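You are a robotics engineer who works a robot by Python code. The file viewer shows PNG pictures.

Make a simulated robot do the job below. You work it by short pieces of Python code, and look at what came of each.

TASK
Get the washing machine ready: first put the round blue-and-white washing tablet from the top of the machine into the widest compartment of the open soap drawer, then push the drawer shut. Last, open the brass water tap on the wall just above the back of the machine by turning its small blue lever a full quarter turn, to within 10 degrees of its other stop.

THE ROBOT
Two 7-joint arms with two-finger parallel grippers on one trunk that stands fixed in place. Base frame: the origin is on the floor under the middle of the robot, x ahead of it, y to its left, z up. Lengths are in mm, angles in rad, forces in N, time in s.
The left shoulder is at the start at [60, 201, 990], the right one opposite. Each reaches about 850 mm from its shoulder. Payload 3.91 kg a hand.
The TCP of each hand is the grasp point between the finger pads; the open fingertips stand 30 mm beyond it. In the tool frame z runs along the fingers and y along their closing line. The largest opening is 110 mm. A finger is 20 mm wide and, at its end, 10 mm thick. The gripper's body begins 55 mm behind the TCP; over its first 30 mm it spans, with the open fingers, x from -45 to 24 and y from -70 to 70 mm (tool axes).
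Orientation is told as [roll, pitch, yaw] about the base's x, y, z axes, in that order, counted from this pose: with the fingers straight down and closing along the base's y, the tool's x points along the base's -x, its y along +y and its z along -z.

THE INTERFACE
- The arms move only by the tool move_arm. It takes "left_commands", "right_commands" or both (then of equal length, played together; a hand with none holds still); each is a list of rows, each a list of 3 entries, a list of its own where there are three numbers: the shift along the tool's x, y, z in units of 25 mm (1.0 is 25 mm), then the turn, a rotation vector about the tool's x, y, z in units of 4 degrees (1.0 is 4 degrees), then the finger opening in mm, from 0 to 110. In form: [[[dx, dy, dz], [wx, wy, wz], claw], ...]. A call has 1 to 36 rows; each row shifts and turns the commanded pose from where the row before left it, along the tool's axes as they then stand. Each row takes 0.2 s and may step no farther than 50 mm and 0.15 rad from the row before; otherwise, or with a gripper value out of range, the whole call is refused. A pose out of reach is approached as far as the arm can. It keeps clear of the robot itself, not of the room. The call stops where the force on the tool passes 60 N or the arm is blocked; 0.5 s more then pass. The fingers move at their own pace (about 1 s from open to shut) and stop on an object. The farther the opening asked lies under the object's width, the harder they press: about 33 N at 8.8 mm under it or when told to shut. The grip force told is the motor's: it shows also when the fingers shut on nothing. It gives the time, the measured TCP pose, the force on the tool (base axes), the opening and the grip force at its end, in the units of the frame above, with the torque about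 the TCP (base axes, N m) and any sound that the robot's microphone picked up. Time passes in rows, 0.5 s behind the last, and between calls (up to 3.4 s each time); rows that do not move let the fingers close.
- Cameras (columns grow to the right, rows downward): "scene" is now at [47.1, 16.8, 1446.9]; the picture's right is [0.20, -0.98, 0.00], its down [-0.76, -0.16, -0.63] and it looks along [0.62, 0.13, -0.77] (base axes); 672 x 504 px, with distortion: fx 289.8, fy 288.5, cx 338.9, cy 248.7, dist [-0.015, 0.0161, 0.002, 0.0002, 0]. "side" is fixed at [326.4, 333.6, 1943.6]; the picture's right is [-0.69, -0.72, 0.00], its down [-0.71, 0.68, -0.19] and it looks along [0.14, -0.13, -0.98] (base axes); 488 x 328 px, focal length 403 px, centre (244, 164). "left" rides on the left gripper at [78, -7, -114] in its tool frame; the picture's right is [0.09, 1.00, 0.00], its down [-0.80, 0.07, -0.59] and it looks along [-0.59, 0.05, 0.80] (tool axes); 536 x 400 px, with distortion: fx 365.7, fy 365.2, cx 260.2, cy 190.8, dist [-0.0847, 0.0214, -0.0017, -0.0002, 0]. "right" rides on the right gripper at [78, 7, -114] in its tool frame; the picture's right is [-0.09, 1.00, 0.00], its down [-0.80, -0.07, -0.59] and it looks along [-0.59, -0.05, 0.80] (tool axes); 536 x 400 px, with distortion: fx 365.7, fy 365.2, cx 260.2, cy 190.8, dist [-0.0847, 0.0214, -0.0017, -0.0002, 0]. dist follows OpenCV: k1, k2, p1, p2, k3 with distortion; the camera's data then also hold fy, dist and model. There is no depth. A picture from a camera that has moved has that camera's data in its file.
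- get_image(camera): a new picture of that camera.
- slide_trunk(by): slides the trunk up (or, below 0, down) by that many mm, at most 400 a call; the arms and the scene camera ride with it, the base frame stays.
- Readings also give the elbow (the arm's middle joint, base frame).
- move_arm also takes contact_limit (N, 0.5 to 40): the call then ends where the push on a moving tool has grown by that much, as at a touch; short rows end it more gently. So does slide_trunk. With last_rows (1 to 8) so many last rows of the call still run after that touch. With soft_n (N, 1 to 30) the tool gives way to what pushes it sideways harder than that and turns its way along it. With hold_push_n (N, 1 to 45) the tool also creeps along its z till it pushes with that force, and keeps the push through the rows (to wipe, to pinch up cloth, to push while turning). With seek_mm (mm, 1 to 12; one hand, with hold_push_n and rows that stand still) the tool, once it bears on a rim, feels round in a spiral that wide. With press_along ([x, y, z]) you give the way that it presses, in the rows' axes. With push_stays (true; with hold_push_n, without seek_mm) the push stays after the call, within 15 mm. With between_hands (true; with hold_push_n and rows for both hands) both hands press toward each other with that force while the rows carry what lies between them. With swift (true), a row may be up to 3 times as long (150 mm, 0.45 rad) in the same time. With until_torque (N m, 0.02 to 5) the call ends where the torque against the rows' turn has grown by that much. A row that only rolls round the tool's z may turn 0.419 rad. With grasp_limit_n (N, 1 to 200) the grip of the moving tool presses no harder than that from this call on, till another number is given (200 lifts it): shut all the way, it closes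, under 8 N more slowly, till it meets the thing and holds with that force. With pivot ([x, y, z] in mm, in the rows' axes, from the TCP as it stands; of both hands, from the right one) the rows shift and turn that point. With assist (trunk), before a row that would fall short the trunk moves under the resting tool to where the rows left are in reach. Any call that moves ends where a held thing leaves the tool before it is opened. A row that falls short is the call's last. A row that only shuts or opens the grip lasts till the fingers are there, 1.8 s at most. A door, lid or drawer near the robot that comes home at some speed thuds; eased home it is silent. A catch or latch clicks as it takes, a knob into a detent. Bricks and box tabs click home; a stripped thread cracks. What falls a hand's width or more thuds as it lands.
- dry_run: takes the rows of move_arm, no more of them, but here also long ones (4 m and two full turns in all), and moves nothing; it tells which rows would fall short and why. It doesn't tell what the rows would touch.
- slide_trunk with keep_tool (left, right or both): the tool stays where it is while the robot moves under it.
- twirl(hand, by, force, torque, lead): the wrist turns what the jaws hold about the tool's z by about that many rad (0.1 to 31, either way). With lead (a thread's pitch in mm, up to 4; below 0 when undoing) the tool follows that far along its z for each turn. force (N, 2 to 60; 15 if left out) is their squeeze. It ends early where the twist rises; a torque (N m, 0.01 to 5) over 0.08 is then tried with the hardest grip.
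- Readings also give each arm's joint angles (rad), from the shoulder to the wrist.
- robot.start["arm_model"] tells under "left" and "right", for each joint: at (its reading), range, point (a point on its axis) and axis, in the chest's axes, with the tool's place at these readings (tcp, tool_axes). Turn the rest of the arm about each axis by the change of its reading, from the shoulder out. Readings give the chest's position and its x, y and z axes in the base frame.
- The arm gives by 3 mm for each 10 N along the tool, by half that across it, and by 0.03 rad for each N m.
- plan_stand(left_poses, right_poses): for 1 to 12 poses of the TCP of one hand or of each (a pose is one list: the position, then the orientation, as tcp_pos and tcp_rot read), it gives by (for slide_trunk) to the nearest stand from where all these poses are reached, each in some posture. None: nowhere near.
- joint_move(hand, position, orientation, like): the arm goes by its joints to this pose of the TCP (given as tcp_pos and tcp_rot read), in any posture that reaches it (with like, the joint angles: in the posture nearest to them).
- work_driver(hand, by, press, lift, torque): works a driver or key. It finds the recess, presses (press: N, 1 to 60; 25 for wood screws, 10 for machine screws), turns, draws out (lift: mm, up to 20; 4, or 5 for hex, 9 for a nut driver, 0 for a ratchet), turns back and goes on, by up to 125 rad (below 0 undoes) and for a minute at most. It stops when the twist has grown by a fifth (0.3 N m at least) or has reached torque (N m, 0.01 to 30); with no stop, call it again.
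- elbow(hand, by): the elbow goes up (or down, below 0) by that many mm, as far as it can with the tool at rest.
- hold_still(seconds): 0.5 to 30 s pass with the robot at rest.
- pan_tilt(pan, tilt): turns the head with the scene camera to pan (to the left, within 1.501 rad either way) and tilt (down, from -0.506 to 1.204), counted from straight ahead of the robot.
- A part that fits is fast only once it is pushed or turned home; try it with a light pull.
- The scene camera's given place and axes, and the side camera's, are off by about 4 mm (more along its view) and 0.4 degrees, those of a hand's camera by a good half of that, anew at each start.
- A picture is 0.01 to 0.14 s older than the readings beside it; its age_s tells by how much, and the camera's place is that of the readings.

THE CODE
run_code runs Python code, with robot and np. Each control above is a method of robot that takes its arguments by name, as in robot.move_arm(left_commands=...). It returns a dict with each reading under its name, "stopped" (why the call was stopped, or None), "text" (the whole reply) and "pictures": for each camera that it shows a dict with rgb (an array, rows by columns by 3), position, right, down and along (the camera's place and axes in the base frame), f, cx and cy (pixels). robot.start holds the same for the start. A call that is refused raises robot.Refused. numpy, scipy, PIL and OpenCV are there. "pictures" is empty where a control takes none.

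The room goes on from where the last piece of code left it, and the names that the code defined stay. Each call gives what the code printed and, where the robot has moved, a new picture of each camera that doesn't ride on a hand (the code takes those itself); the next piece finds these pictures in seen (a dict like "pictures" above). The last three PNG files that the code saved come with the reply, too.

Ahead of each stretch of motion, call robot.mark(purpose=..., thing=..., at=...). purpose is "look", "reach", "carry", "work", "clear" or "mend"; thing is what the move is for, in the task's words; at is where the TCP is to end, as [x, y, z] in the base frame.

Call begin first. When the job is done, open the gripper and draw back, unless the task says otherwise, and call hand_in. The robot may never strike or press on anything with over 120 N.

Request:
begin()

```text
The code runs in /workdir/runs/start0.
time_s: 0.0
left_tcp_pos: [257.9, 364.2, 1195.6]
left_tcp_rot: [0.0, 0.002, 0.0]
left_contact_force: [0.1, 0.7, -0.2]
left_ft_torque: [0.04, -0.01, 0.0]
left_grip_width: 110.1
left_finger_force: 0.1
left_joint angles: [0.159, -0.279, 0.065, 1.464, -0.351, 1.901, -0.22]
left_elbow: [-30.9, 302.1, 1301.0]
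right_tcp_pos: [377.5, 20.6, 1229.7]
right_tcp_rot: [0.0, 0.002, 0.001]
right_contact_force: [-1.6, -0.7, 0.1]
right_ft_torque: [0.0, -0.01, -0.01]
right_grip_width: 109.8
right_finger_force: 0.2
right_joint angles: [-0.867, 0.531, -0.031, 0.876, -0.236, 1.99, 0.771]
right_elbow: [173.3, -181.4, 1306.2]
trunk travel left (down, up): [-434.0, 156.0]
chest position: [0.7, 0.0, 990.5]
chest axes: [[1.0, -0.0002, -0.0009], [0.0002, 1.0, -0.0008], [0.0009, 0.0008, 1.0]]
head pan, tilt: [0.202, 0.881]
at 0 s; pictures: scene, side
```

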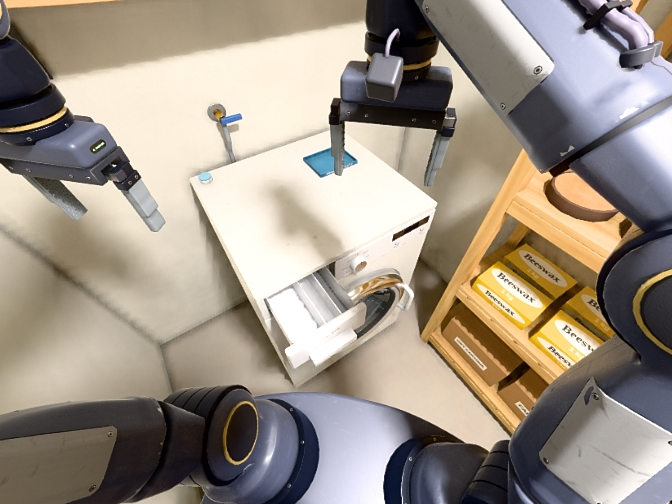

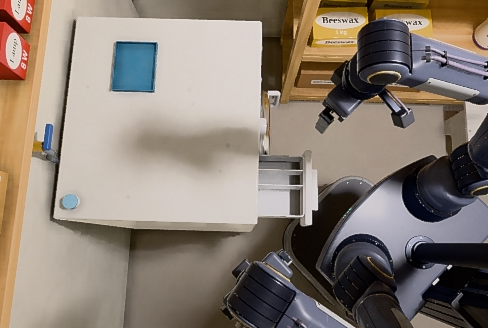

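```python
from PIL import Image
import cv2
print(robot.start.keys())
P=robot.start['pictures']
for k,v in P.items():
    print(k,{a:b for a,b in v.items() if a!='rgb'})
print(robot.start['arm_model'])
def up(im,box,s,name):
    x0,y0,x1,y1=box
    a=Image.fromarray(im[y0:y1,x0:x1]).resize(((x1-x0)*s,(y1-y0)*s),Image.BICUBIC); a.save(name)
up(P['scene']['rgb'],(170,80,450,400),4,'a.png')
up(P['side']['rgb'],(0,0,340,260),4,'b.png')
```

```text
dict_keys(['stopped', 'text', 'time_s', 'left_tcp_pos', 'left_tcp_rot', 'left_contact_force', 'left_ft_torque', 'left_grip_width', 'left_finger_force', 'left_joint angles', 'left_elbow', 'right_tcp_pos', 'right_tcp_rot', 'right_contact_force', 'right_ft_torque', 'right_grip_width', 'right_finger_force', 'right_joint angles', 'right_elbow', 'trunk travel left (down, up)', 'chest position', 'chest axes', 'head pan, tilt', 'pictures', 'arm_model'])
scene {'position': array([  47.1,   16.8, 1446.9]), 'right': array([ 2.008e-01, -9.796e-01,  6.000e-04]), 'down': array([-0.757 , -0.1556, -0.6346]), 'along': array([ 0.6218,  0.1269, -0.7728]), 'f': 289.8, 'cx': 338.9, 'cy': 248.7, 'fy': 288.5, 'dist': array([-0.015 ,  0.0161,  0.002 ,  0.0002,  0.    ]), 'model': 'radial', 'age_s': 0.03}
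right {'position': array([ 299.3,   27.3, 1346.1]), 'right': array([ 0.0874,  0.9962, -0.0014]), 'down': array([ 0.8019, -0.0696,  0.5934]), 'along': array([ 0.5911, -0.053 , -0.8049]), 'f': 365.7, 'cx': 260.2, 'cy': 190.8, 'fy': 365.2, 'dist': array([-0.0847,  0.0214, -0.0017, -0.0002,  0.    ]), 'model': 'radial', 'age_s': 0.018}
left {'position': array([ 178.6,  358.1, 1310.3]), 'right': array([-0.0886,  0.9961, -0.0017]), 'down': array([0.8017, 0.0724, 0.5932]), 'along': array([ 0.591 ,  0.0512, -0.8051]), 'f': 365.7, 'cx': 260.2, 'cy': 190.8, 'fy': 365.2, 'dist': array([-0.0847,  0.0214, -0.0017, -0.0002,  0.    ]), 'model': 'radial', 'age_s': 0.036}
side {'position': array([ 326.4,  333.6, 1943.6]), 'right': array([-0.6888, -0.725 ,  0.    ]), 'down': array([-0.7111,  0.6756, -0.1947]), 'along': array([ 0.1411, -0.1341, -0.9809]), 'f': 402.9, 'cx': 244.0, 'cy': 164.0, 'age_s': 0.02}
{'left': {'at': [0.1583, -0.27838, 0.06493, 1.46503, -0.35011, 1.90031, -0.21921], 'range': [[-2.25147, 2.25147], [-1.46608, 2.05949], [-2.56563, 2.56563], [0.03491, 2.6529], [-2.86234, 2.86234], [-2.00713, 2.00713], [-3.00197, 3.00197]], 'point': [[59.2, 145.5, -150.8], [59.1, 200.6, 0.4], [31.5, 229.8, 93.5], [-33.0, 298.0, 310.7], [59.2, 318.5, 343.1], [255.1, 362.0, 412.0], [255.2, 362.1, 342.0]], 'axis': [[-0.0009, 0.3421, 0.9397], [-0.1574, 0.9279, -0.338], [0.2723, -0.2882, -0.9181], [-0.0954, 0.9413, -0.3238], [-0.9234, -0.2052, -0.3245], [-0.2172, 0.9761, 0.0006], [-0.0008, -0.0008, 1.0]], 'slides': [False, False, False, False, False, False, False], 'tcp': [255.3, 362.2, 207.0], 'tool_axes': [[-1.0, 0.0002, -0.0008], [0.0002, 1.0, 0.0008], [0.0008, 0.0008, -1.0]]}, 'right': {'at': [-0.86708, 0.53145, -0.03072, 0.87546, -0.23614, 1.98898, 0.77056], 'range': [[-2.25147, 2.25147],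 [-1.46608, 2.05949], [-2.56563, 2.56563], [0.03491, 2.6529], [-2.86234, 2.86234], [-2.00713, 2.00713], [-3.00197, 3.00197]], 'point': [[59.2, -146.9, -151.0], [59.1, -202.2, 0.1], [92.2, -195.5, 95.7], [169.6, -179.7, 318.7], [235.1, -116.3, 359.4], [374.2, 18.6, 445.8], [374.2, 18.7, 375.8]], 'axis': [[0.0009, 0.3437, -0.9391], [-0.7627, 0.6076, 0.2216], [0.327, 0.0666, 0.9427], [-0.7453, 0.6315, 0.2139], [0.6557, 0.6358, 0.4073], [-0.6962, 0.7178, 0.0003], [0.0007, 0.0011, -1.0]], 'slides': [False, False, False, False, False, False, False], 'tcp': [374.3, 18.8, 240.8], 'tool_axes': [[-1.0, 0.0005, -0.0007], [0.0005, 1.0, 0.0011], [0.0007, 0.0011, -1.0]]}}
at 0 s; pictures: a.png, b.png
```

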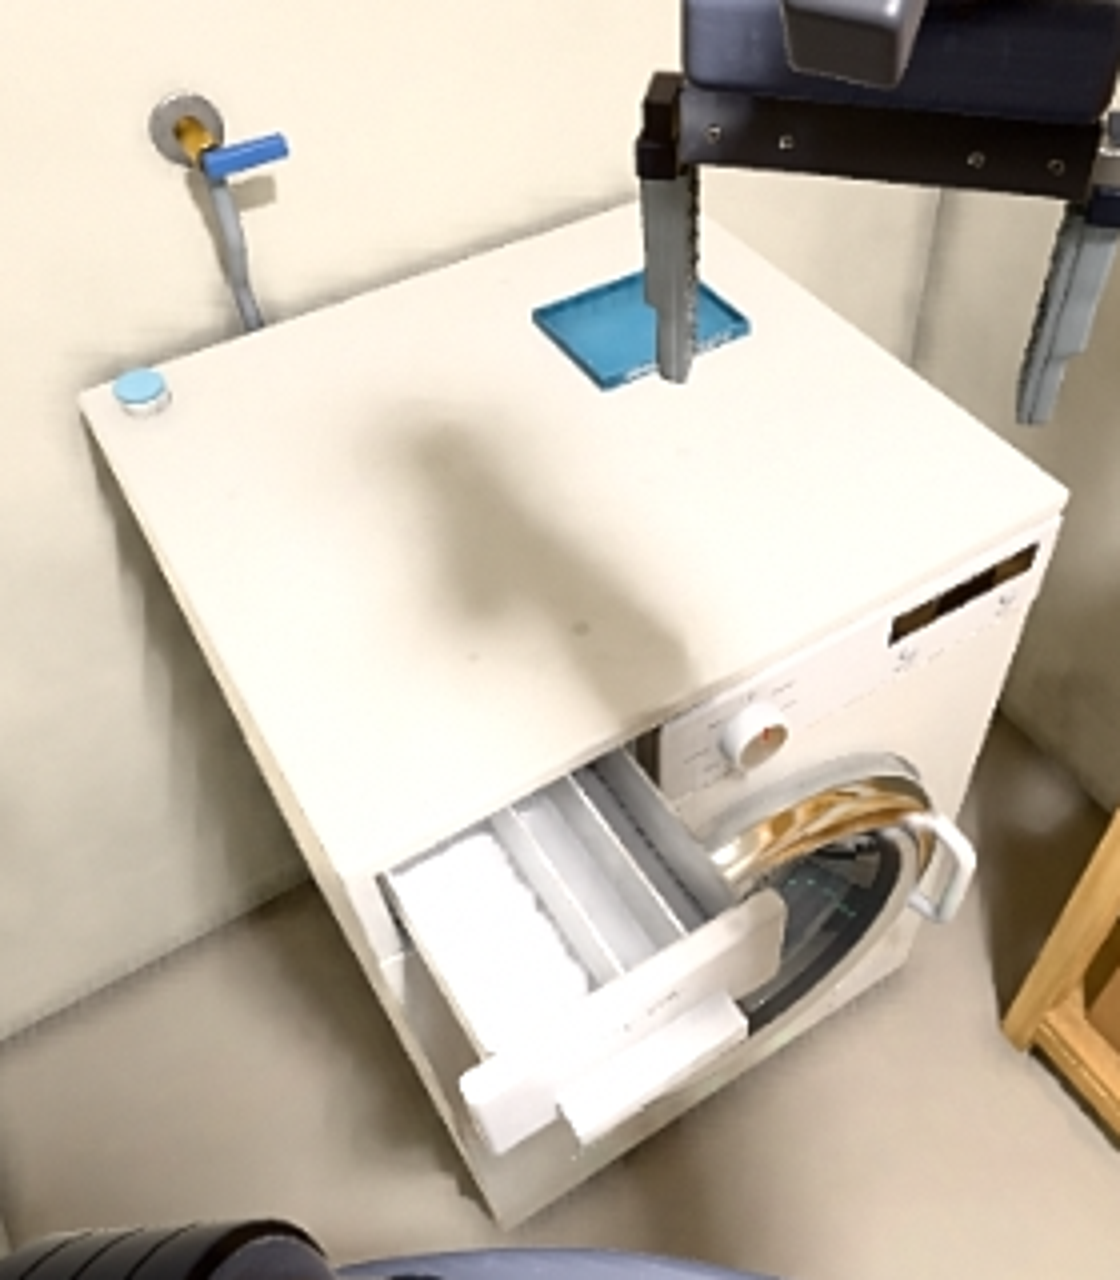

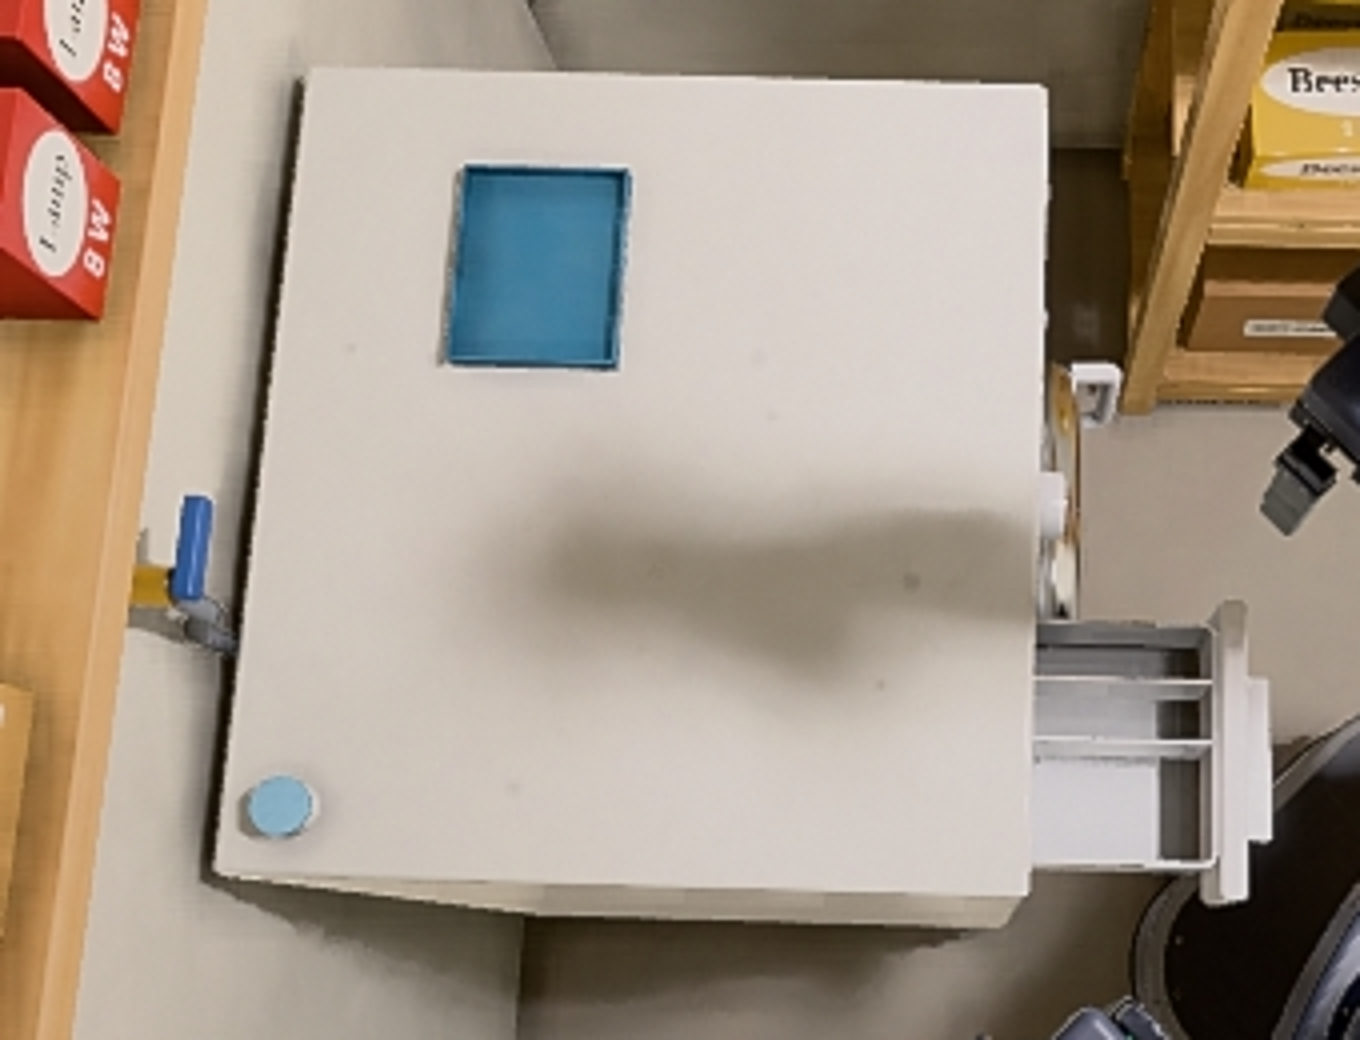

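```python
def ray(c,u,v):
    K=np.array([[c['f'],0,c['cx']],[0,c.get('fy',c['f']),c['cy']],[0,0,1]])
    d=np.array(c.get('dist',np.zeros(5)),float)
    x,y=cv2.undistortPoints(np.array([[[u,v]]],float),K,d)[0,0]
    r=x*np.array(c['right'])+y*np.array(c['down'])+np.array(c['along'])
    return np.array(c['position'],float),r/np.linalg.norm(r)
def proj(c,p):
    K=np.array([[c['f'],0,c['cx']],[0,c.get('fy',c['f']),c['cy']],[0,0,1]])
    d=np.array(c.get('dist',np.zeros(5)),float)
    q=(np.atleast_2d(p)-c['position'])@np.array([c['right'],c['down'],c['along']]).T
    return cv2.projectPoints(q.astype(float),np.zeros(3),np.zeros(3),K,d)[0].reshape(-1,2)
def tri(*obs):
    A=np.zeros((3,3));b=np.zeros(3);rs=[]
    for c,u,v in obs:
        o,r=ray(c,u,v);M=np.eye(3)-np.outer(r,r);A+=M;b+=M@o;rs.append((o,M))
    p=np.linalg.solve(A,b)
    return p,[round(float(np.linalg.norm(M@(p-o))),1) for o,M in rs]
def onz(c,u,v,z):
    o,r=ray(c,u,v);return o+r*(z-o[2])/r[2]
np.set_printoptions(precision=3,suppress=True)
sc=lambda x,y:(P['scene'],170+(x+.5)/4-.5,80+(y+.5)/4-.5)
si=lambda x,y:(P['side'],(x+.5)/4-.5,(y+.5)/4-.5)
for n,a,b in [('tablet',(139,386),(280,806)),('BL',(80,396),(217,872)),('FR',(1068,490),(1045,87)),('FL',(345,877),(1028,893)),('levertip',(285,143),(199,497)),('leverbase',(207,163),(188,598)),
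 ('tray',(533,314),(447,362)),('tray2',(603,378),(618,368)),('tray3',(750,322),(632,168)),('panelL',(462,1080),(1235,902)),('panelR',(778,890),(1238,602)),('div1',(625,972),(1212,742)),('div2',(686,934),(1212,682))]:
    print(n,*tri(sc(*a),si(*b)))
Image.fromarray(P['left']['rgb']).resize((1072,800)).save('a.png')
Image.fromarray(P['right']['rgb']).resize((1072,800)).save('b.png')
```

```text
tablet [722.839 595.588 875.091] [4.6, 4.6]
BL [725.364 659.012 853.775] [4.3, 4.3]
FR [ 756.449 -141.59   863.68 ] [2.6, 2.6]
FL [341.455 272.452 849.809] [2.6, 2.6]
levertip [ 840.584  478.297 1030.53 ] [4.4, 4.4]
leverbase [ 796.063  520.029 1032.372] [3.9, 3.9]
tray [889.918 314.345 870.722] [3.2, 3.2]
tray2 [800.702 229.969 878.83 ] [2.2, 2.2]
tray3 [908.148 124.956 876.668] [4.5, 4.5]
panelL [242.456 172.338 838.897] [0.1, 0.1]
panelR [387.055  24.415 842.185] [1.4, 1.4]
div1 [329.398 103.426 819.28 ] [1.8, 1.8]
div2 [359.675  73.361 820.351] [1.9, 1.9]
at 0 s; pictures: a.png, b.png
```

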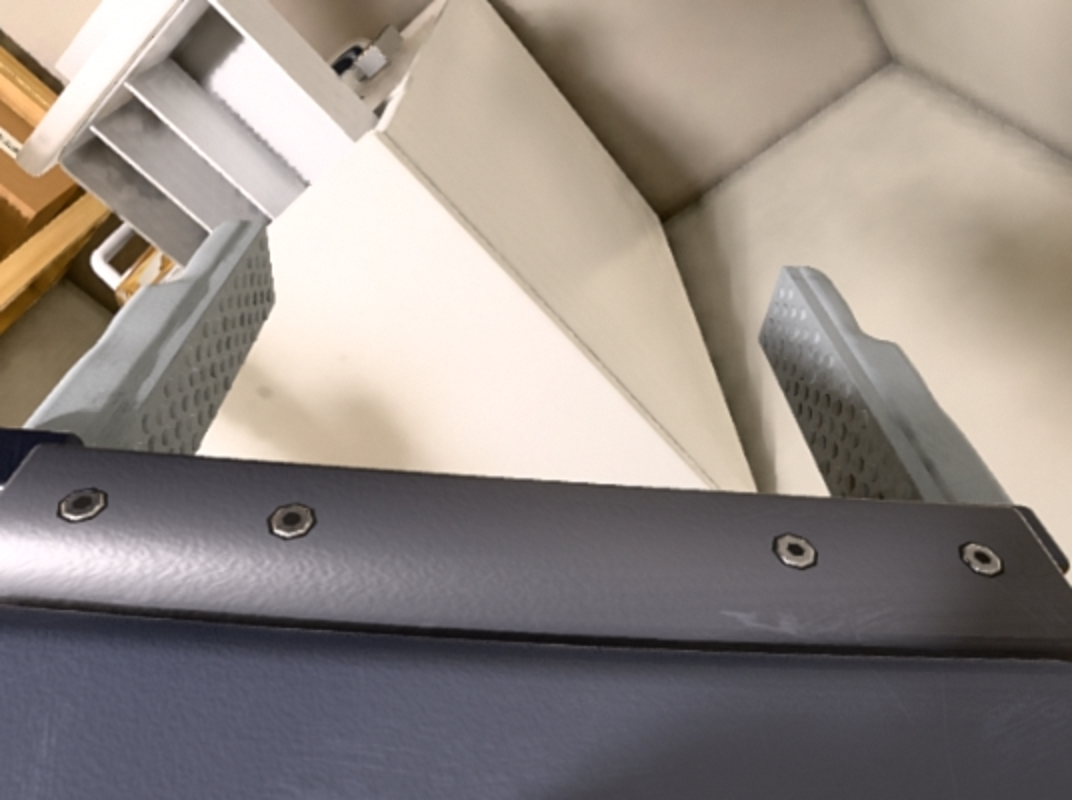

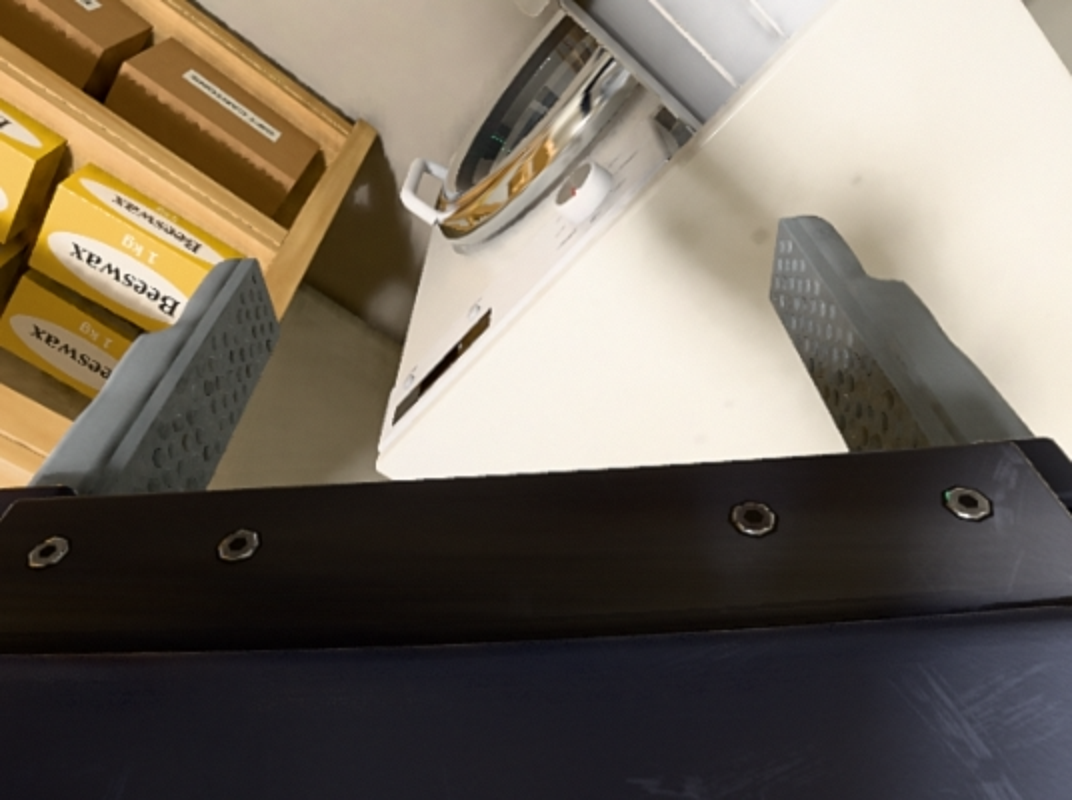

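```python
def grab(cam,n=1):
    ims=[]
    for i in range(n):
        r=robot.get_image(camera=cam); c=r['pictures'][cam]; ims.append(c['rgb'].astype(float))
    c=dict(c); c['rgb']=np.mean(ims,0).round().astype(np.uint8); return c
S0=grab('scene',3);D0=grab('side',3)
up(S0['rgb'],(185,95,265,195),10,'a.png')
up(D0['rgb'],(10,110,100,230),9,'b.png')
Image.fromarray(S0['rgb']).resize((1344,1008),Image.BICUBIC).save('c.png')
```

```text
at 0 s; pictures: a.png, b.png, c.png
```

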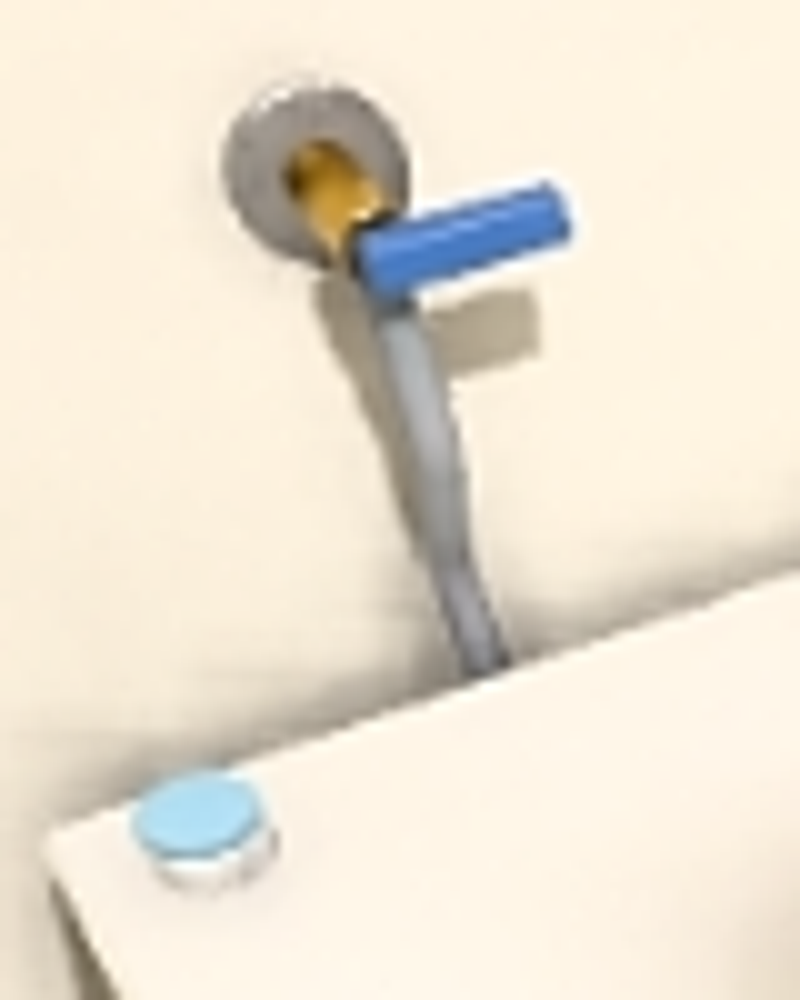

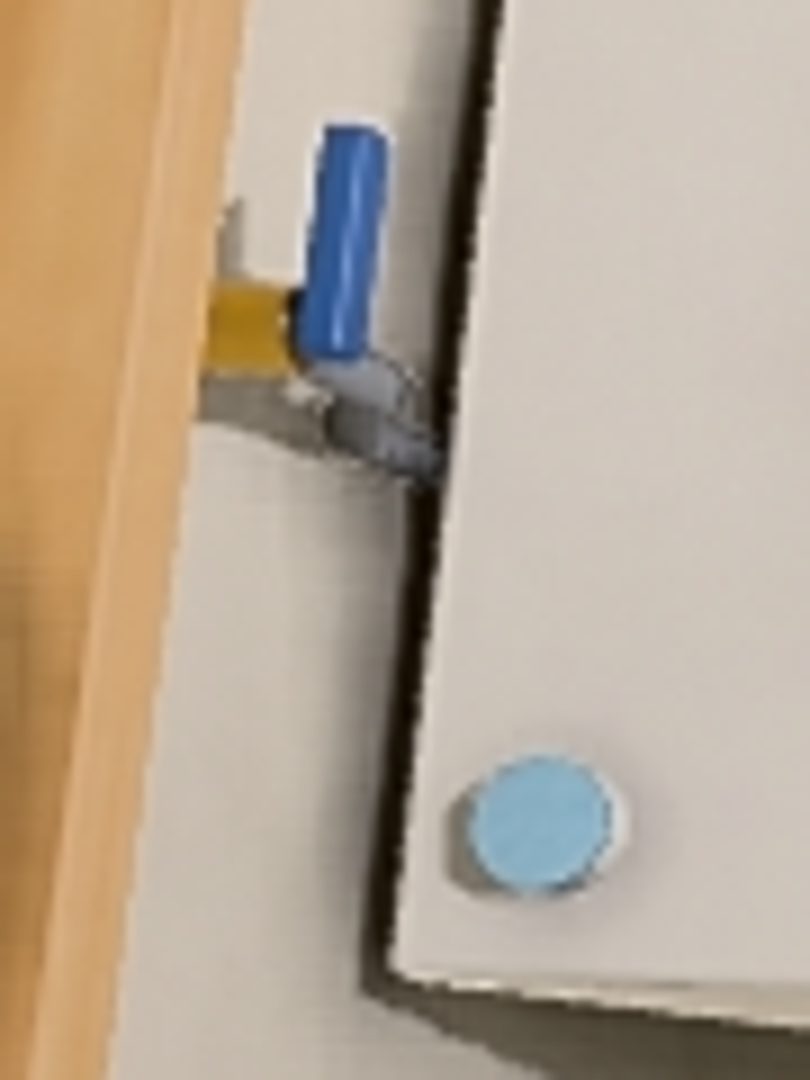

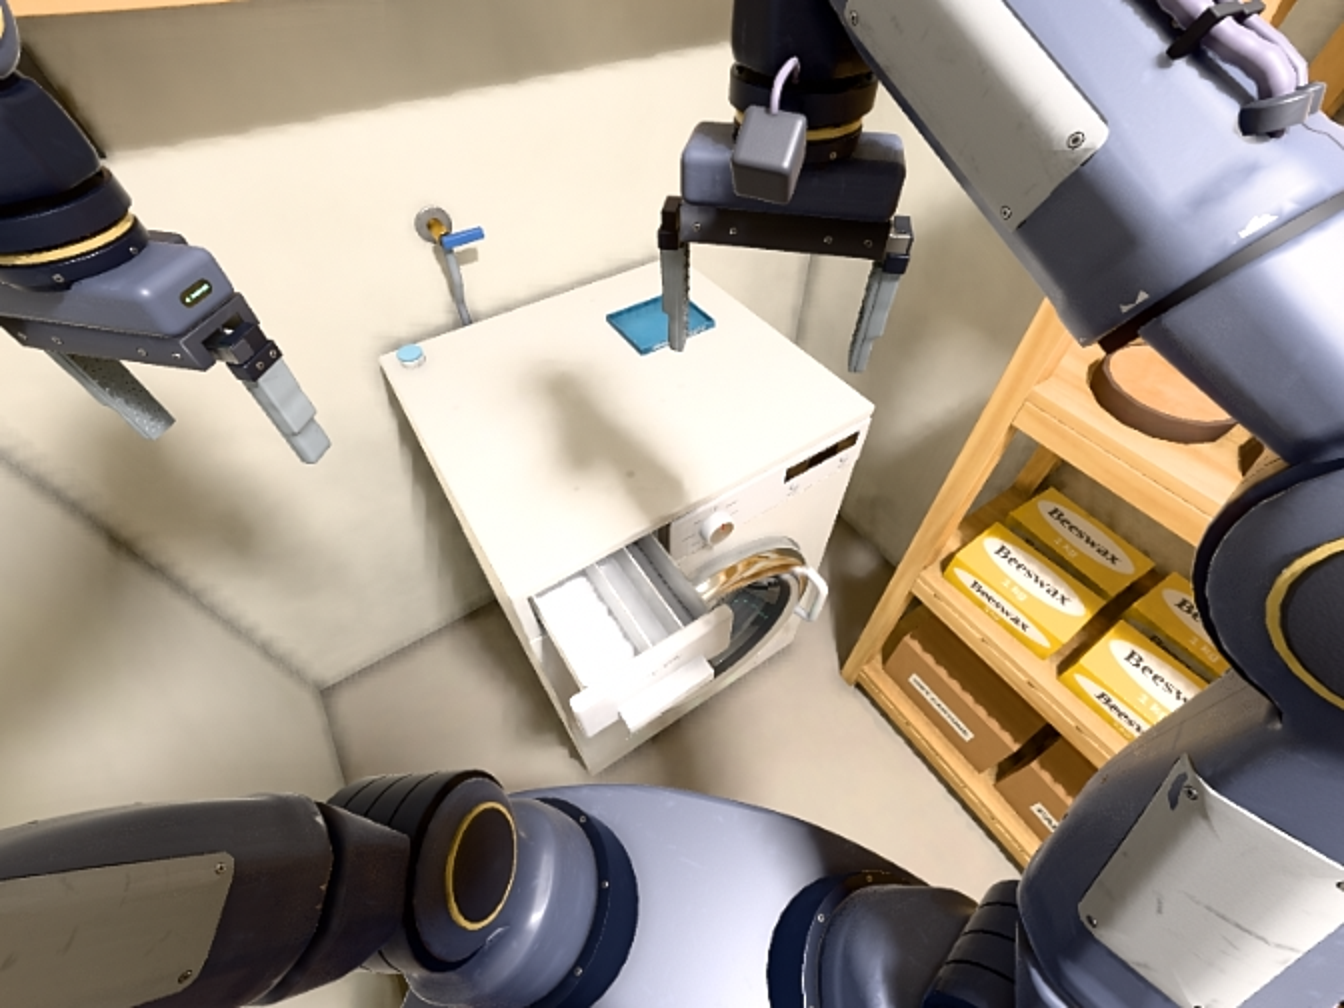

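```python
from scipy.spatial.transform import Rotation as Rot, Slerp
def px(c,box,s): return lambda x,y:(c,box[0]+(x+.5)/s-.5,box[1]+(y+.5)/s-.5)
s2=px(S0,(185,95),10); d2=px(D0,(10,110),9); s3=px(S0,(0,0),2); l0=px(P['left'],(0,0),2); r0=px(P['right'],(0,0),2)
print('FL',tri(si(1028,893),l0(378,130)), 'FR',tri(si(1045,87),sc(1068,490),r0(378,468)))
for z in (850,):
    C=[onz(*si(*p),z) for p in [(1028,893),(1045,87),(307,68),(217,872)]]
    print(np.array(C)); print([np.degrees(np.arctan2(*(C[(i+1)%4]-C[i])[[1,0]])) for i in range(4)],[np.linalg.norm(C[(i+1)%4]-C[i]) for i in range(4)])
    print([onz(*sc(*p),z) for p in [(345,877),(1068,490),(80,396)]])
    print(onz(*l0(378,130),z),onz(*r0(378,468),z))
print('spot',tri(si(911,581),sc(581,628),r0(761,236),l0(265,393)))
print('spot2',tri(si(880,684),sc(474,657),r0(857,179),l0(343,358)))
print('floor corner',tri(s3(322,688),l0(893,62)), onz(*s3(322,688),0), onz(*l0(893,62),0), onz(*l0(665,218),0),onz(*s3(492,598),0))
ang=np.radians(45.5); n=np.array([np.cos(ang),np.sin(ang),0]); l=np.array([-np.sin(ang),np.cos(ang),0]); Z=np.array([0,0,1.])
M=np.array([n,l,Z])
print('corners M',np.array(C)@M.T)
print('wall',M@onz(*s3(322,688),0),M@onz(*l0(665,218),0))
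def onplane(c,u,v,nn,d):
    o,r=ray(c,u,v);return o+r*(d-o@nn)/(r@nn)
for d in (990,1000,1010): print('rosette',M@onplane(*s2(316,175),n,d))
print('lever',M@tri(s2(555,205),d2(357,127))[0],M@tri(s2(375,258),d2(330,355))[0])
print('tablet',M@tri(s2(198,813),d2(540,822))[0])
print('shelf edge')
for z in (1300,1400,1450,1500,1550): print(M@onz(*si(205,0),z),M@onz(*si(78,1035),z), M@onz(*s3(150,6),z))
```

```text
FL (array([344.796, 269.455, 796.796]), [2.0, 2.0]) FR (array([ 756.325, -144.143,  856.464]), [4.5, 6.0, 8.4])
[[ 343.307  270.657  850.   ]
 [ 762.864 -150.409  850.   ]
 [1153.238  237.917  850.   ]
 [ 729.915  657.224  850.   ]]
[np.float64(-45.10283092406001), np.float64(44.84931715211678), np.float64(135.2730510093143), np.float64(-135.00304865272696)] [np.float64(594.4110779851911), np.float64(550.6256703989987), np.float64(595.8358917449365), np.float64(546.7174271987685)]
[array([339.444, 274.111, 850.   ]), array([ 771.123, -142.689,  850.   ]), array([726.31 , 665.824, 850.   ])]
[328.147 280.316 850.   ] [ 751.034 -146.145  850.   ]
spot (array([549.756, 184.034, 851.427]), [6.1, 5.3, 5.0, 4.0])
spot2 (array([510.544, 248.851, 850.879]), [6.5, 4.7, 5.2, 4.3])
floor corner (array([ 402.549, 1008.048,   18.629]), [7.1, 7.1]) [ 413.604 1017.725    0.   ] [ 399.317 1020.603    0.   ] [725.567 682.276  -0.   ] [744.956 697.084   0.   ]
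corners M [[ 433.673  -55.158  850.   ]
 [ 427.419 -649.536  850.   ]
 [ 978.01  -655.789  850.   ]
 [ 980.37   -59.958  850.   ]]
wall [1015.792  418.33     0.   ] [995.19  -39.298  -0.   ]
rosette [ 990.    -204.276 1031.604]
rosette [1000.    -206.207 1027.21 ]
rosette [1010.    -208.138 1022.815]
lever [ 929.761 -263.076 1032.539] [ 930.491 -204.709 1031.064]
tablet [931.194 -98.49  876.236]
shelf edge
[ 816.043 -417.827 1300.   ] [ 816.232   28.925 1300.   ] [1022.606   -3.647 1300.   ]
[ 761.766 -352.748 1400.   ] [ 761.926   24.589 1400.   ] [ 357.112  -16.017 1400.   ]
[ 734.627 -320.209 1450.   ] [ 734.773   22.421 1450.   ] [  24.365  -22.202 1450.   ]
[ 707.489 -287.67  1500.   ] [ 707.62    20.253 1500.   ] [-308.382  -28.388 1500.   ]
[ 680.351 -255.13  1550.   ] [ 680.467   18.085 1550.   ] [-641.129  -34.573 1550.   ]
at 0 s; pictures: none, as the robot has not moved
```

```python
ang=np.radians(45.0); n=np.array([np.cos(ang),np.sin(ang),0]); l=np.array([-np.sin(ang),np.cos(ang),0]); M=np.array([n,l,Z])
L0=grab('left',3)
up(L0['rgb'],(0,0,220,150),6,'a.png')
up(D0['rgb'],(245,135,335,240),10,'b.png')
g=(255*(S0['rgb']/255.)**3).astype(np.uint8)
up(g,(250,250,380,380),8,'c.png')
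```

```text
at 0 s; pictures: a.png, b.png, c.png
```

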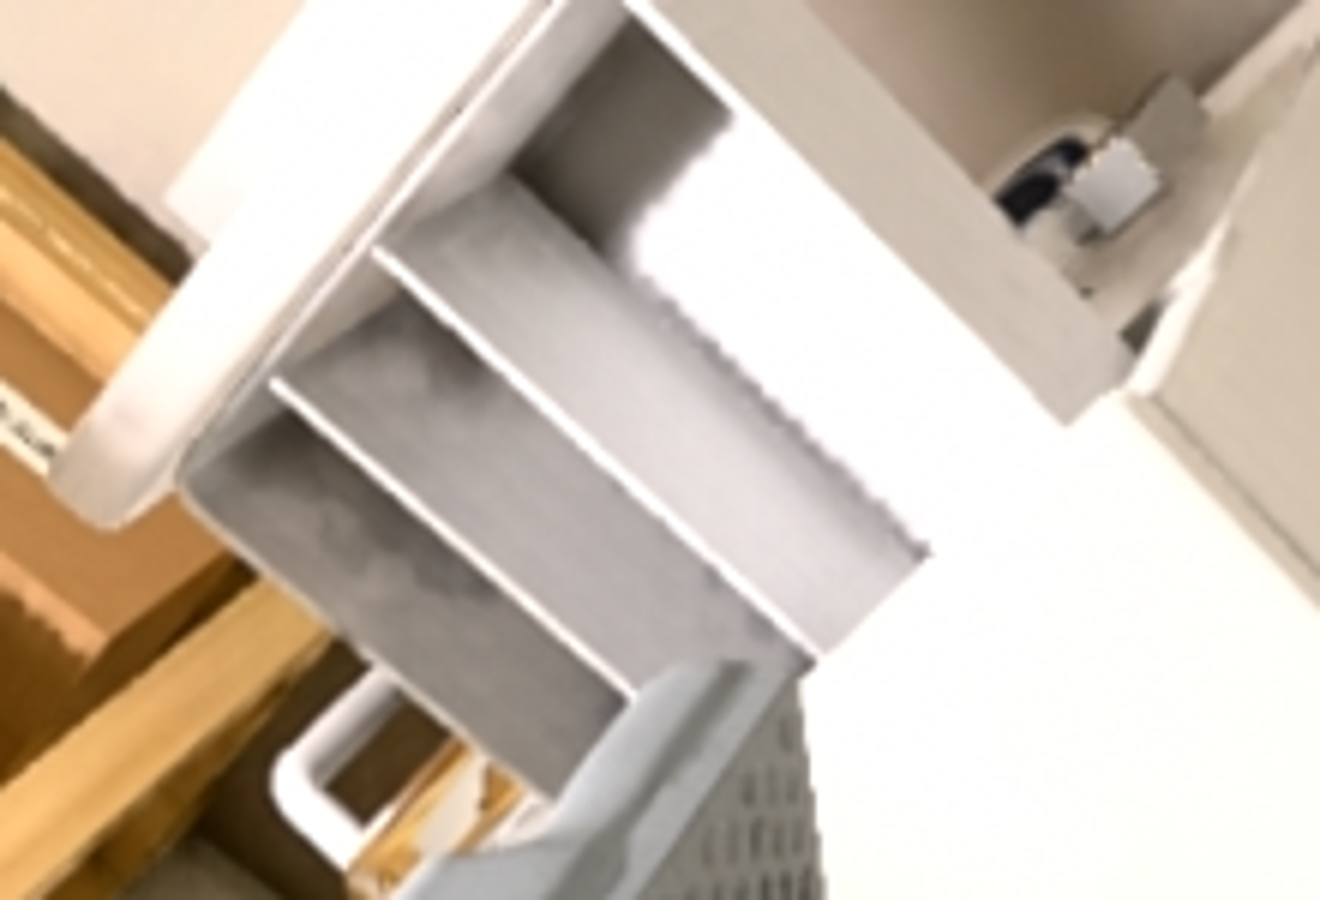

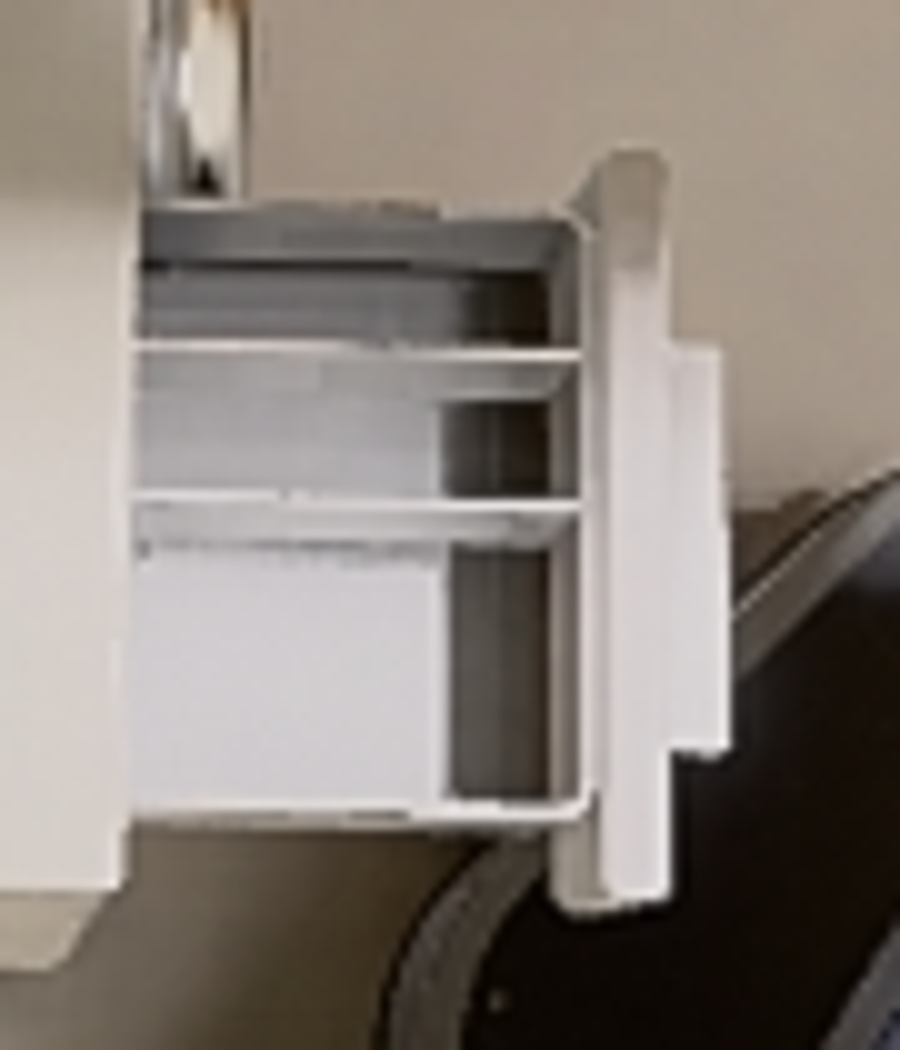

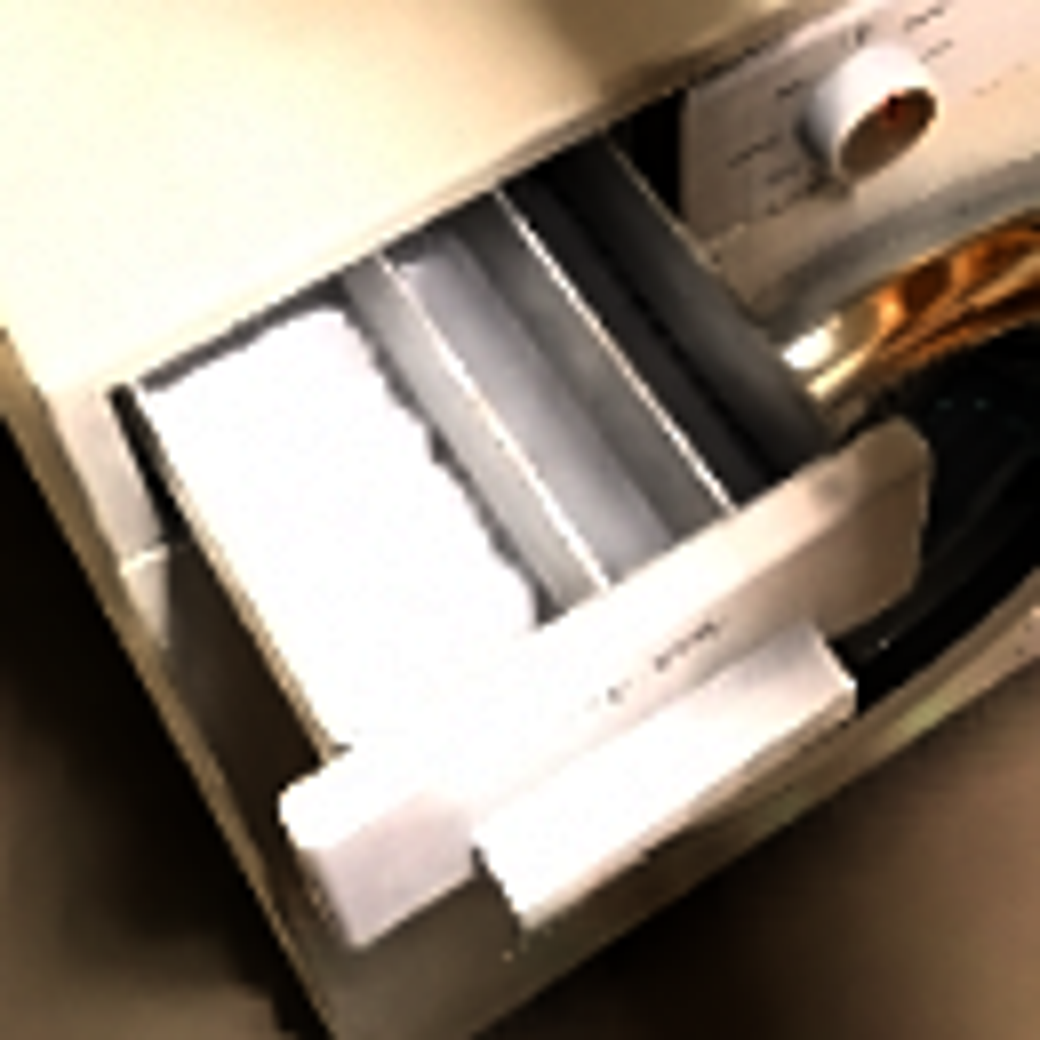

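```python
la=px(L0,(0,0),6); db=px(D0,(245,135),10); scc=px(S0,(250,250),8)
def T(name,*o):
    p,e=tri(*o); print(name,(M@p).round(1),e); return M@p
T('div1 top front',la(377,250),db(580,506))
T('div2 top front',la(275,382),db(580,355))
T('div1 floor front',la(510,170),db(548,550))
T('handle R top',la(165,200),db(720,345),scc(855,685))
T('handle R top2',la(165,200),scc(855,685))
T('handle L',db(730,750),scc(522,918))
T('knob',scc(888,130),r0(574,182))
for z in (810,815,820,825):
    print(z,'div1',(M@onz(*scc(608,585),z)).round(1),(M@onz(*scc(385,260),z)).round(1),(M@onz(*la(377,250),z)).round(1),(M@onz(*la(815,655),z)).round(1),(M@onz(*db(580,506),z)).round(1))
    print(z,'left',(M@onz(*scc(330,755),z)).round(1),(M@onz(*scc(135,390),z)).round(1),(M@onz(*la(640,10),z)).round(1),(M@onz(*db(500,810),z)).round(1))
for z in (830,840): print('panel',[(M@onz(*db(*p),z)).round(1) for p in [(605,900),(670,900),(607,155),(665,155)]],[(M@onz(*scc(*p),z)).round(1) for p in [(280,795),(900,418),(305,848)]])
print('panel bottom',M@onplane(*scc(358,948),n,283))
R0=np.diag([-1.,1,-1])
def Rof(rpy): return Rot.from_euler('xyz',rpy).as_matrix()@R0
def rpyof(R): return Rot.from_matrix(R@R0.T).as_euler('xyz')
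def Rtool(yaw,tilt,roll=0):
    return (Rot.from_euler('z',yaw,degrees=True)*Rot.from_euler('y',-tilt,degrees=True)).as_matrix()@R0@Rot.from_euler('z',roll,degrees=True).as_matrix()
print(Rtool(45,40))
tab=np.array([722.5,595.,850])
for yaw in (30,45):
  for t in (30,35,40,45,50):
    R=Rtool(yaw,t); p=tab+Z*2-R@np.array([10,0,30])
    r=robot.plan_stand(left_poses=[list(p)+list(rpyof(R))]); print(yaw,t,p,r['text'])
```

```text
div1 top front [ 299.3 -165.9  789. ] [2.3, 2.3]
div2 top front [ 300.1 -209.7  792.6] [1.9, 1.9]
div1 floor front [ 299.1 -163.1  715.1] [1.8, 1.8]
handle R top [ 255.5 -214.1  766.1] [6.8, 4.7, 3.6]
handle R top2 [ 254.5 -208.7  772.9] [4.3, 4.3]
handle L [255.1 -96.6 766.3] [2.1, 2.1]
knob [ 390.4 -320.2  823.5] [1.3, 1.3]
810 div1 [ 310.3 -159.3  810. ] [ 446.4 -158.5  810. ] [ 300.3 -154.2  810. ] [ 428.4 -155.1  810. ] [ 304.7 -162.9  810. ]
810 left [309.6 -67.5 810. ] [446.9 -70.5 810. ] [309.6 -68.8 810. ] [327.3 -76.5 810. ]
815 div1 [ 308.2 -158.2  815. ] [ 443.3 -157.4  815. ] [ 301.1 -151.4  815. ] [ 427.9 -152.3  815. ] [ 305.4 -162.1  815. ]
815 left [307.6 -67.1 815. ] [443.7 -70.1 815. ] [310.3 -66.9 815. ] [327.9 -76.1 815. ]
820 div1 [ 306.1 -157.1  820. ] [ 440.1 -156.3  820. ] [ 301.8 -148.6  820. ] [ 427.4 -149.5  820. ] [ 306.1 -161.4  820. ]
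820 left [305.5 -66.8 820. ] [440.6 -69.7 820. ] [311.  -64.9 820. ] [328.5 -75.7 820. ]
825 div1 [ 304.  -156.1  825. ] [ 437.  -155.2  825. ] [ 302.6 -145.8  825. ] [ 426.9 -146.7  825. ] [ 306.8 -160.6  825. ]
825 left [303.4 -66.4 825. ] [437.4 -69.4 825. ] [311.7 -63.  825. ] [329.1 -75.4 825. ]
panel [array([301. , -51.3, 830. ]), array([283.2, -51.7, 830. ]), array([ 299.6, -260.6,  830. ]), array([ 283.2, -261. ,  830. ])] [array([298.9, -49.8, 830. ]), array([ 299.5, -256.1,  830. ]), array([282.6, -48.9, 830. ])]
panel [array([302.5, -50.7, 840. ]), array([284.9, -51.2, 840. ]), array([ 301.1, -258.2,  840. ]), array([ 284.8, -258.6,  840. ])] [array([294.8, -49.3, 840. ]), array([ 295.4, -252.3,  840. ]), array([278.7, -48.4, 840. ])]
panel bottom [283.    -52.582 737.901]
[[-0.542 -0.707  0.455]
 [-0.542  0.707  0.455]
 [-0.643 -0.    -0.766]]
30 30 [717.01  591.83  882.981] by: None
30 35 [714.692 590.492 882.31 ] by: None
30 40 [712.434 589.188 881.409] by: None
30 45 [710.253 587.929 880.284] by: 0.0
30 50 [708.164 586.723 878.944] by: 0.0
45 30 [718.017 590.517 882.981] by: None
45 35 [716.125 588.625 882.31 ] by: None
45 40 [714.281 586.781 881.409] by: None
45 45 [712.5   585.    880.284] by: None
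45 50 [710.795 583.295 878.944] by: 0.0
at 0 s; pictures: scene, side
```

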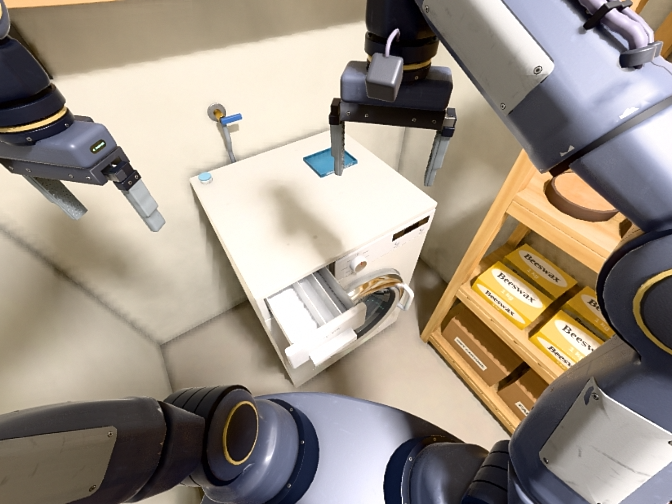

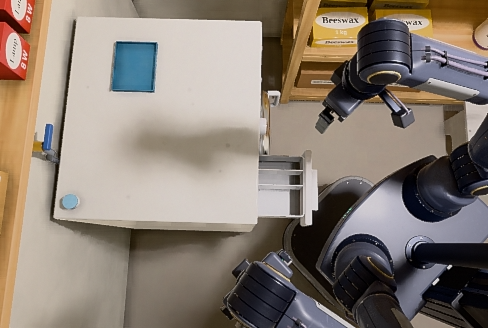

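```python
last=robot.start
def pose(h='left',r=None):
    r=r or last
    return np.array(r[h+'_tcp_pos'],float),Rof(r[h+'_tcp_rot'])
cmd={'left':pose('left'),'right':pose('right')}
def rows_from(poses,start):
    p,R=start;rows=[]
    for q,Q,g in poses:
        rows.append([list(map(float,R.T@(q-p)/25)),list(map(float,np.degrees(Rot.from_matrix(R.T@Q).as_rotvec())/4)),float(g)]);p,R=q,Q
    return rows
def ease(N):
    t=np.arange(1,N+1)/N; return 0.35*t+0.65*(3*t**2-2*t**3)
from math import comb
def bez(start,ctrl,Q,g,N,g0=None,rs=(0,1)):
    p,R=start;pts=np.array([p]+list(ctrl),float);k=len(pts)-1
    sl=Slerp([0,1],Rot.from_matrix([R,Q]));out=[]
    for s in np.clip(ease(N),0,1):
        q=sum(comb(k,i)*s**i*(1-s)**(k-i)*pts[i] for i in range(k+1))
        u=np.clip((s-rs[0])/(rs[1]-rs[0]),0,1)
        out.append((q,sl(u).as_matrix(),g))
    return out
def show(r,h='left'):
    p,R=pose(h,r)
    print('t',r['time_s'],'stopped',r['stopped'],'pos',p,'M',(M@p).round(1),'rot',r[h+'_tcp_rot'],'F(M)',(M@np.array(r[h+'_contact_force'])).round(1),'Tq(M)',(M@np.array(r[h+'_ft_torque'])).round(2),'w',r[h+'_grip_width'],'ff',r[h+'_finger_force'],'q',r[h+'_joint angles'],'elbow M',(M@np.array(r[h+'_elbow'])).round(),'chest',r['chest position'])
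    for k in r:
        if k not in robot.start: print(k,r[k])
def go(poses,h='left',**kw):
    global last
    r=robot.move_arm(**{h+'_commands':rows_from(poses,cmd[h])},**kw); last=r
    cmd[h]=(poses[-1][0],poses[-1][1]) if not r['stopped'] else pose(h,r)
    show(r,h); return r
def dry(poses,h='left'):
    r=robot.dry_run(**{h+'_commands':rows_from(poses,cmd[h])}); print(r['text']); return r
W=lambda a,b,z:M.T@np.array([a,b,z],float)
Rg=Rtool(31,45); pg=tab+Z*2-Rg@np.array([10,0,30])
pre=pg-Rg[:,2]*55+Z*15
path=bez(cmd['left'],[pre-Rg[:,2]*150,pre],Rg,70,18)
dry(path+[(pg,Rg,70)])
for t in (10,20,30):
    Rd=Rtool(45,t); pd=W(390,-115,765)-Rd@np.array([10,0,30])
    dry([(pre,Rg,70),(pg,Rg,70),(pre,Rg,70),(pd+Z*130,Rd,40),(pd,Rd,40)])
for t in (70,90):
  for roll in (-90,0,90,180):
    R=Rtool(45,t,roll);print(t,roll,robot.plan_stand(left_poses=[list(W(912,-235,1030))+list(rpyof(R))])['text'])
```

```text
every row is in reach
every row is in reach
every row is in reach
every row is in reach
70 -90 by: None
70 0 by: None
70 90 by: None
70 180 by: None
90 -90 by: None
solution.py:74: UserWarning: Gimbal lock detected. Setting third angle to zero since it is not possible to uniquely determine all angles.
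90 0 by: None
90 90 by: None
90 180 by: None
at 0 s; pictures: scene, side
```

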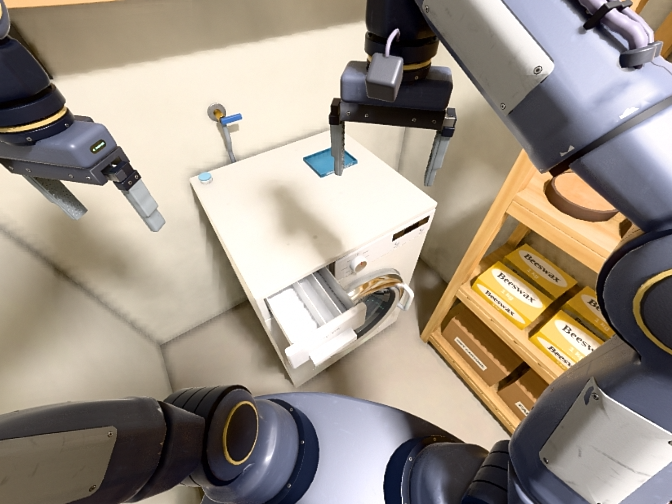

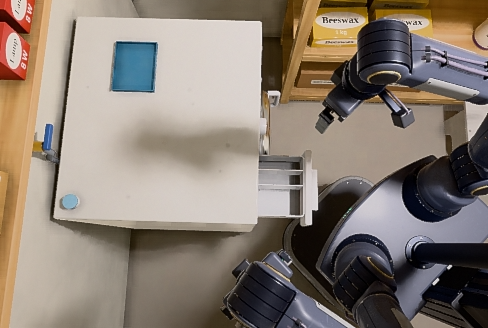

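```python
import warnings; warnings.filterwarnings('ignore')
sh=np.array([60,201,990.])
for yaw in (22,30,35,40,45):
  for a,b in ((912,-210),(912,-225),(912,-240),(912,-255)):
    R=Rtool(yaw,89,0);p=W(a,b,1030);w=p-R[:,2]*205
    print(yaw,a,b,round(np.linalg.norm((w-sh)[:2])),robot.plan_stand(left_poses=[list(p)+list(rpyof(R))])['text'])
```

```text
22 912 -210 586 by: 0.0
22 912 -225 592 by: 0.0
22 912 -240 598 by: 0.0
22 912 -255 605 by: 0.0
30 912 -210 588 by: 0.0
30 912 -225 595 by: 0.0
30 912 -240 602 by: 0.0
30 912 -255 609 by: 0.0
35 912 -210 593 by: 0.0
35 912 -225 600 by: 0.0
35 912 -240 607 by: 0.0
35 912 -255 615 by: 0.0
40 912 -210 599 by: 0.0
40 912 -225 607 by: 0.0
40 912 -240 614 by: 0.0
40 912 -255 622 by: None
45 912 -210 607 by: 0.0
45 912 -225 615 by: 0.0
45 912 -240 623 by: None
45 912 -255 632 by: None
at 0 s; pictures: scene, side
```

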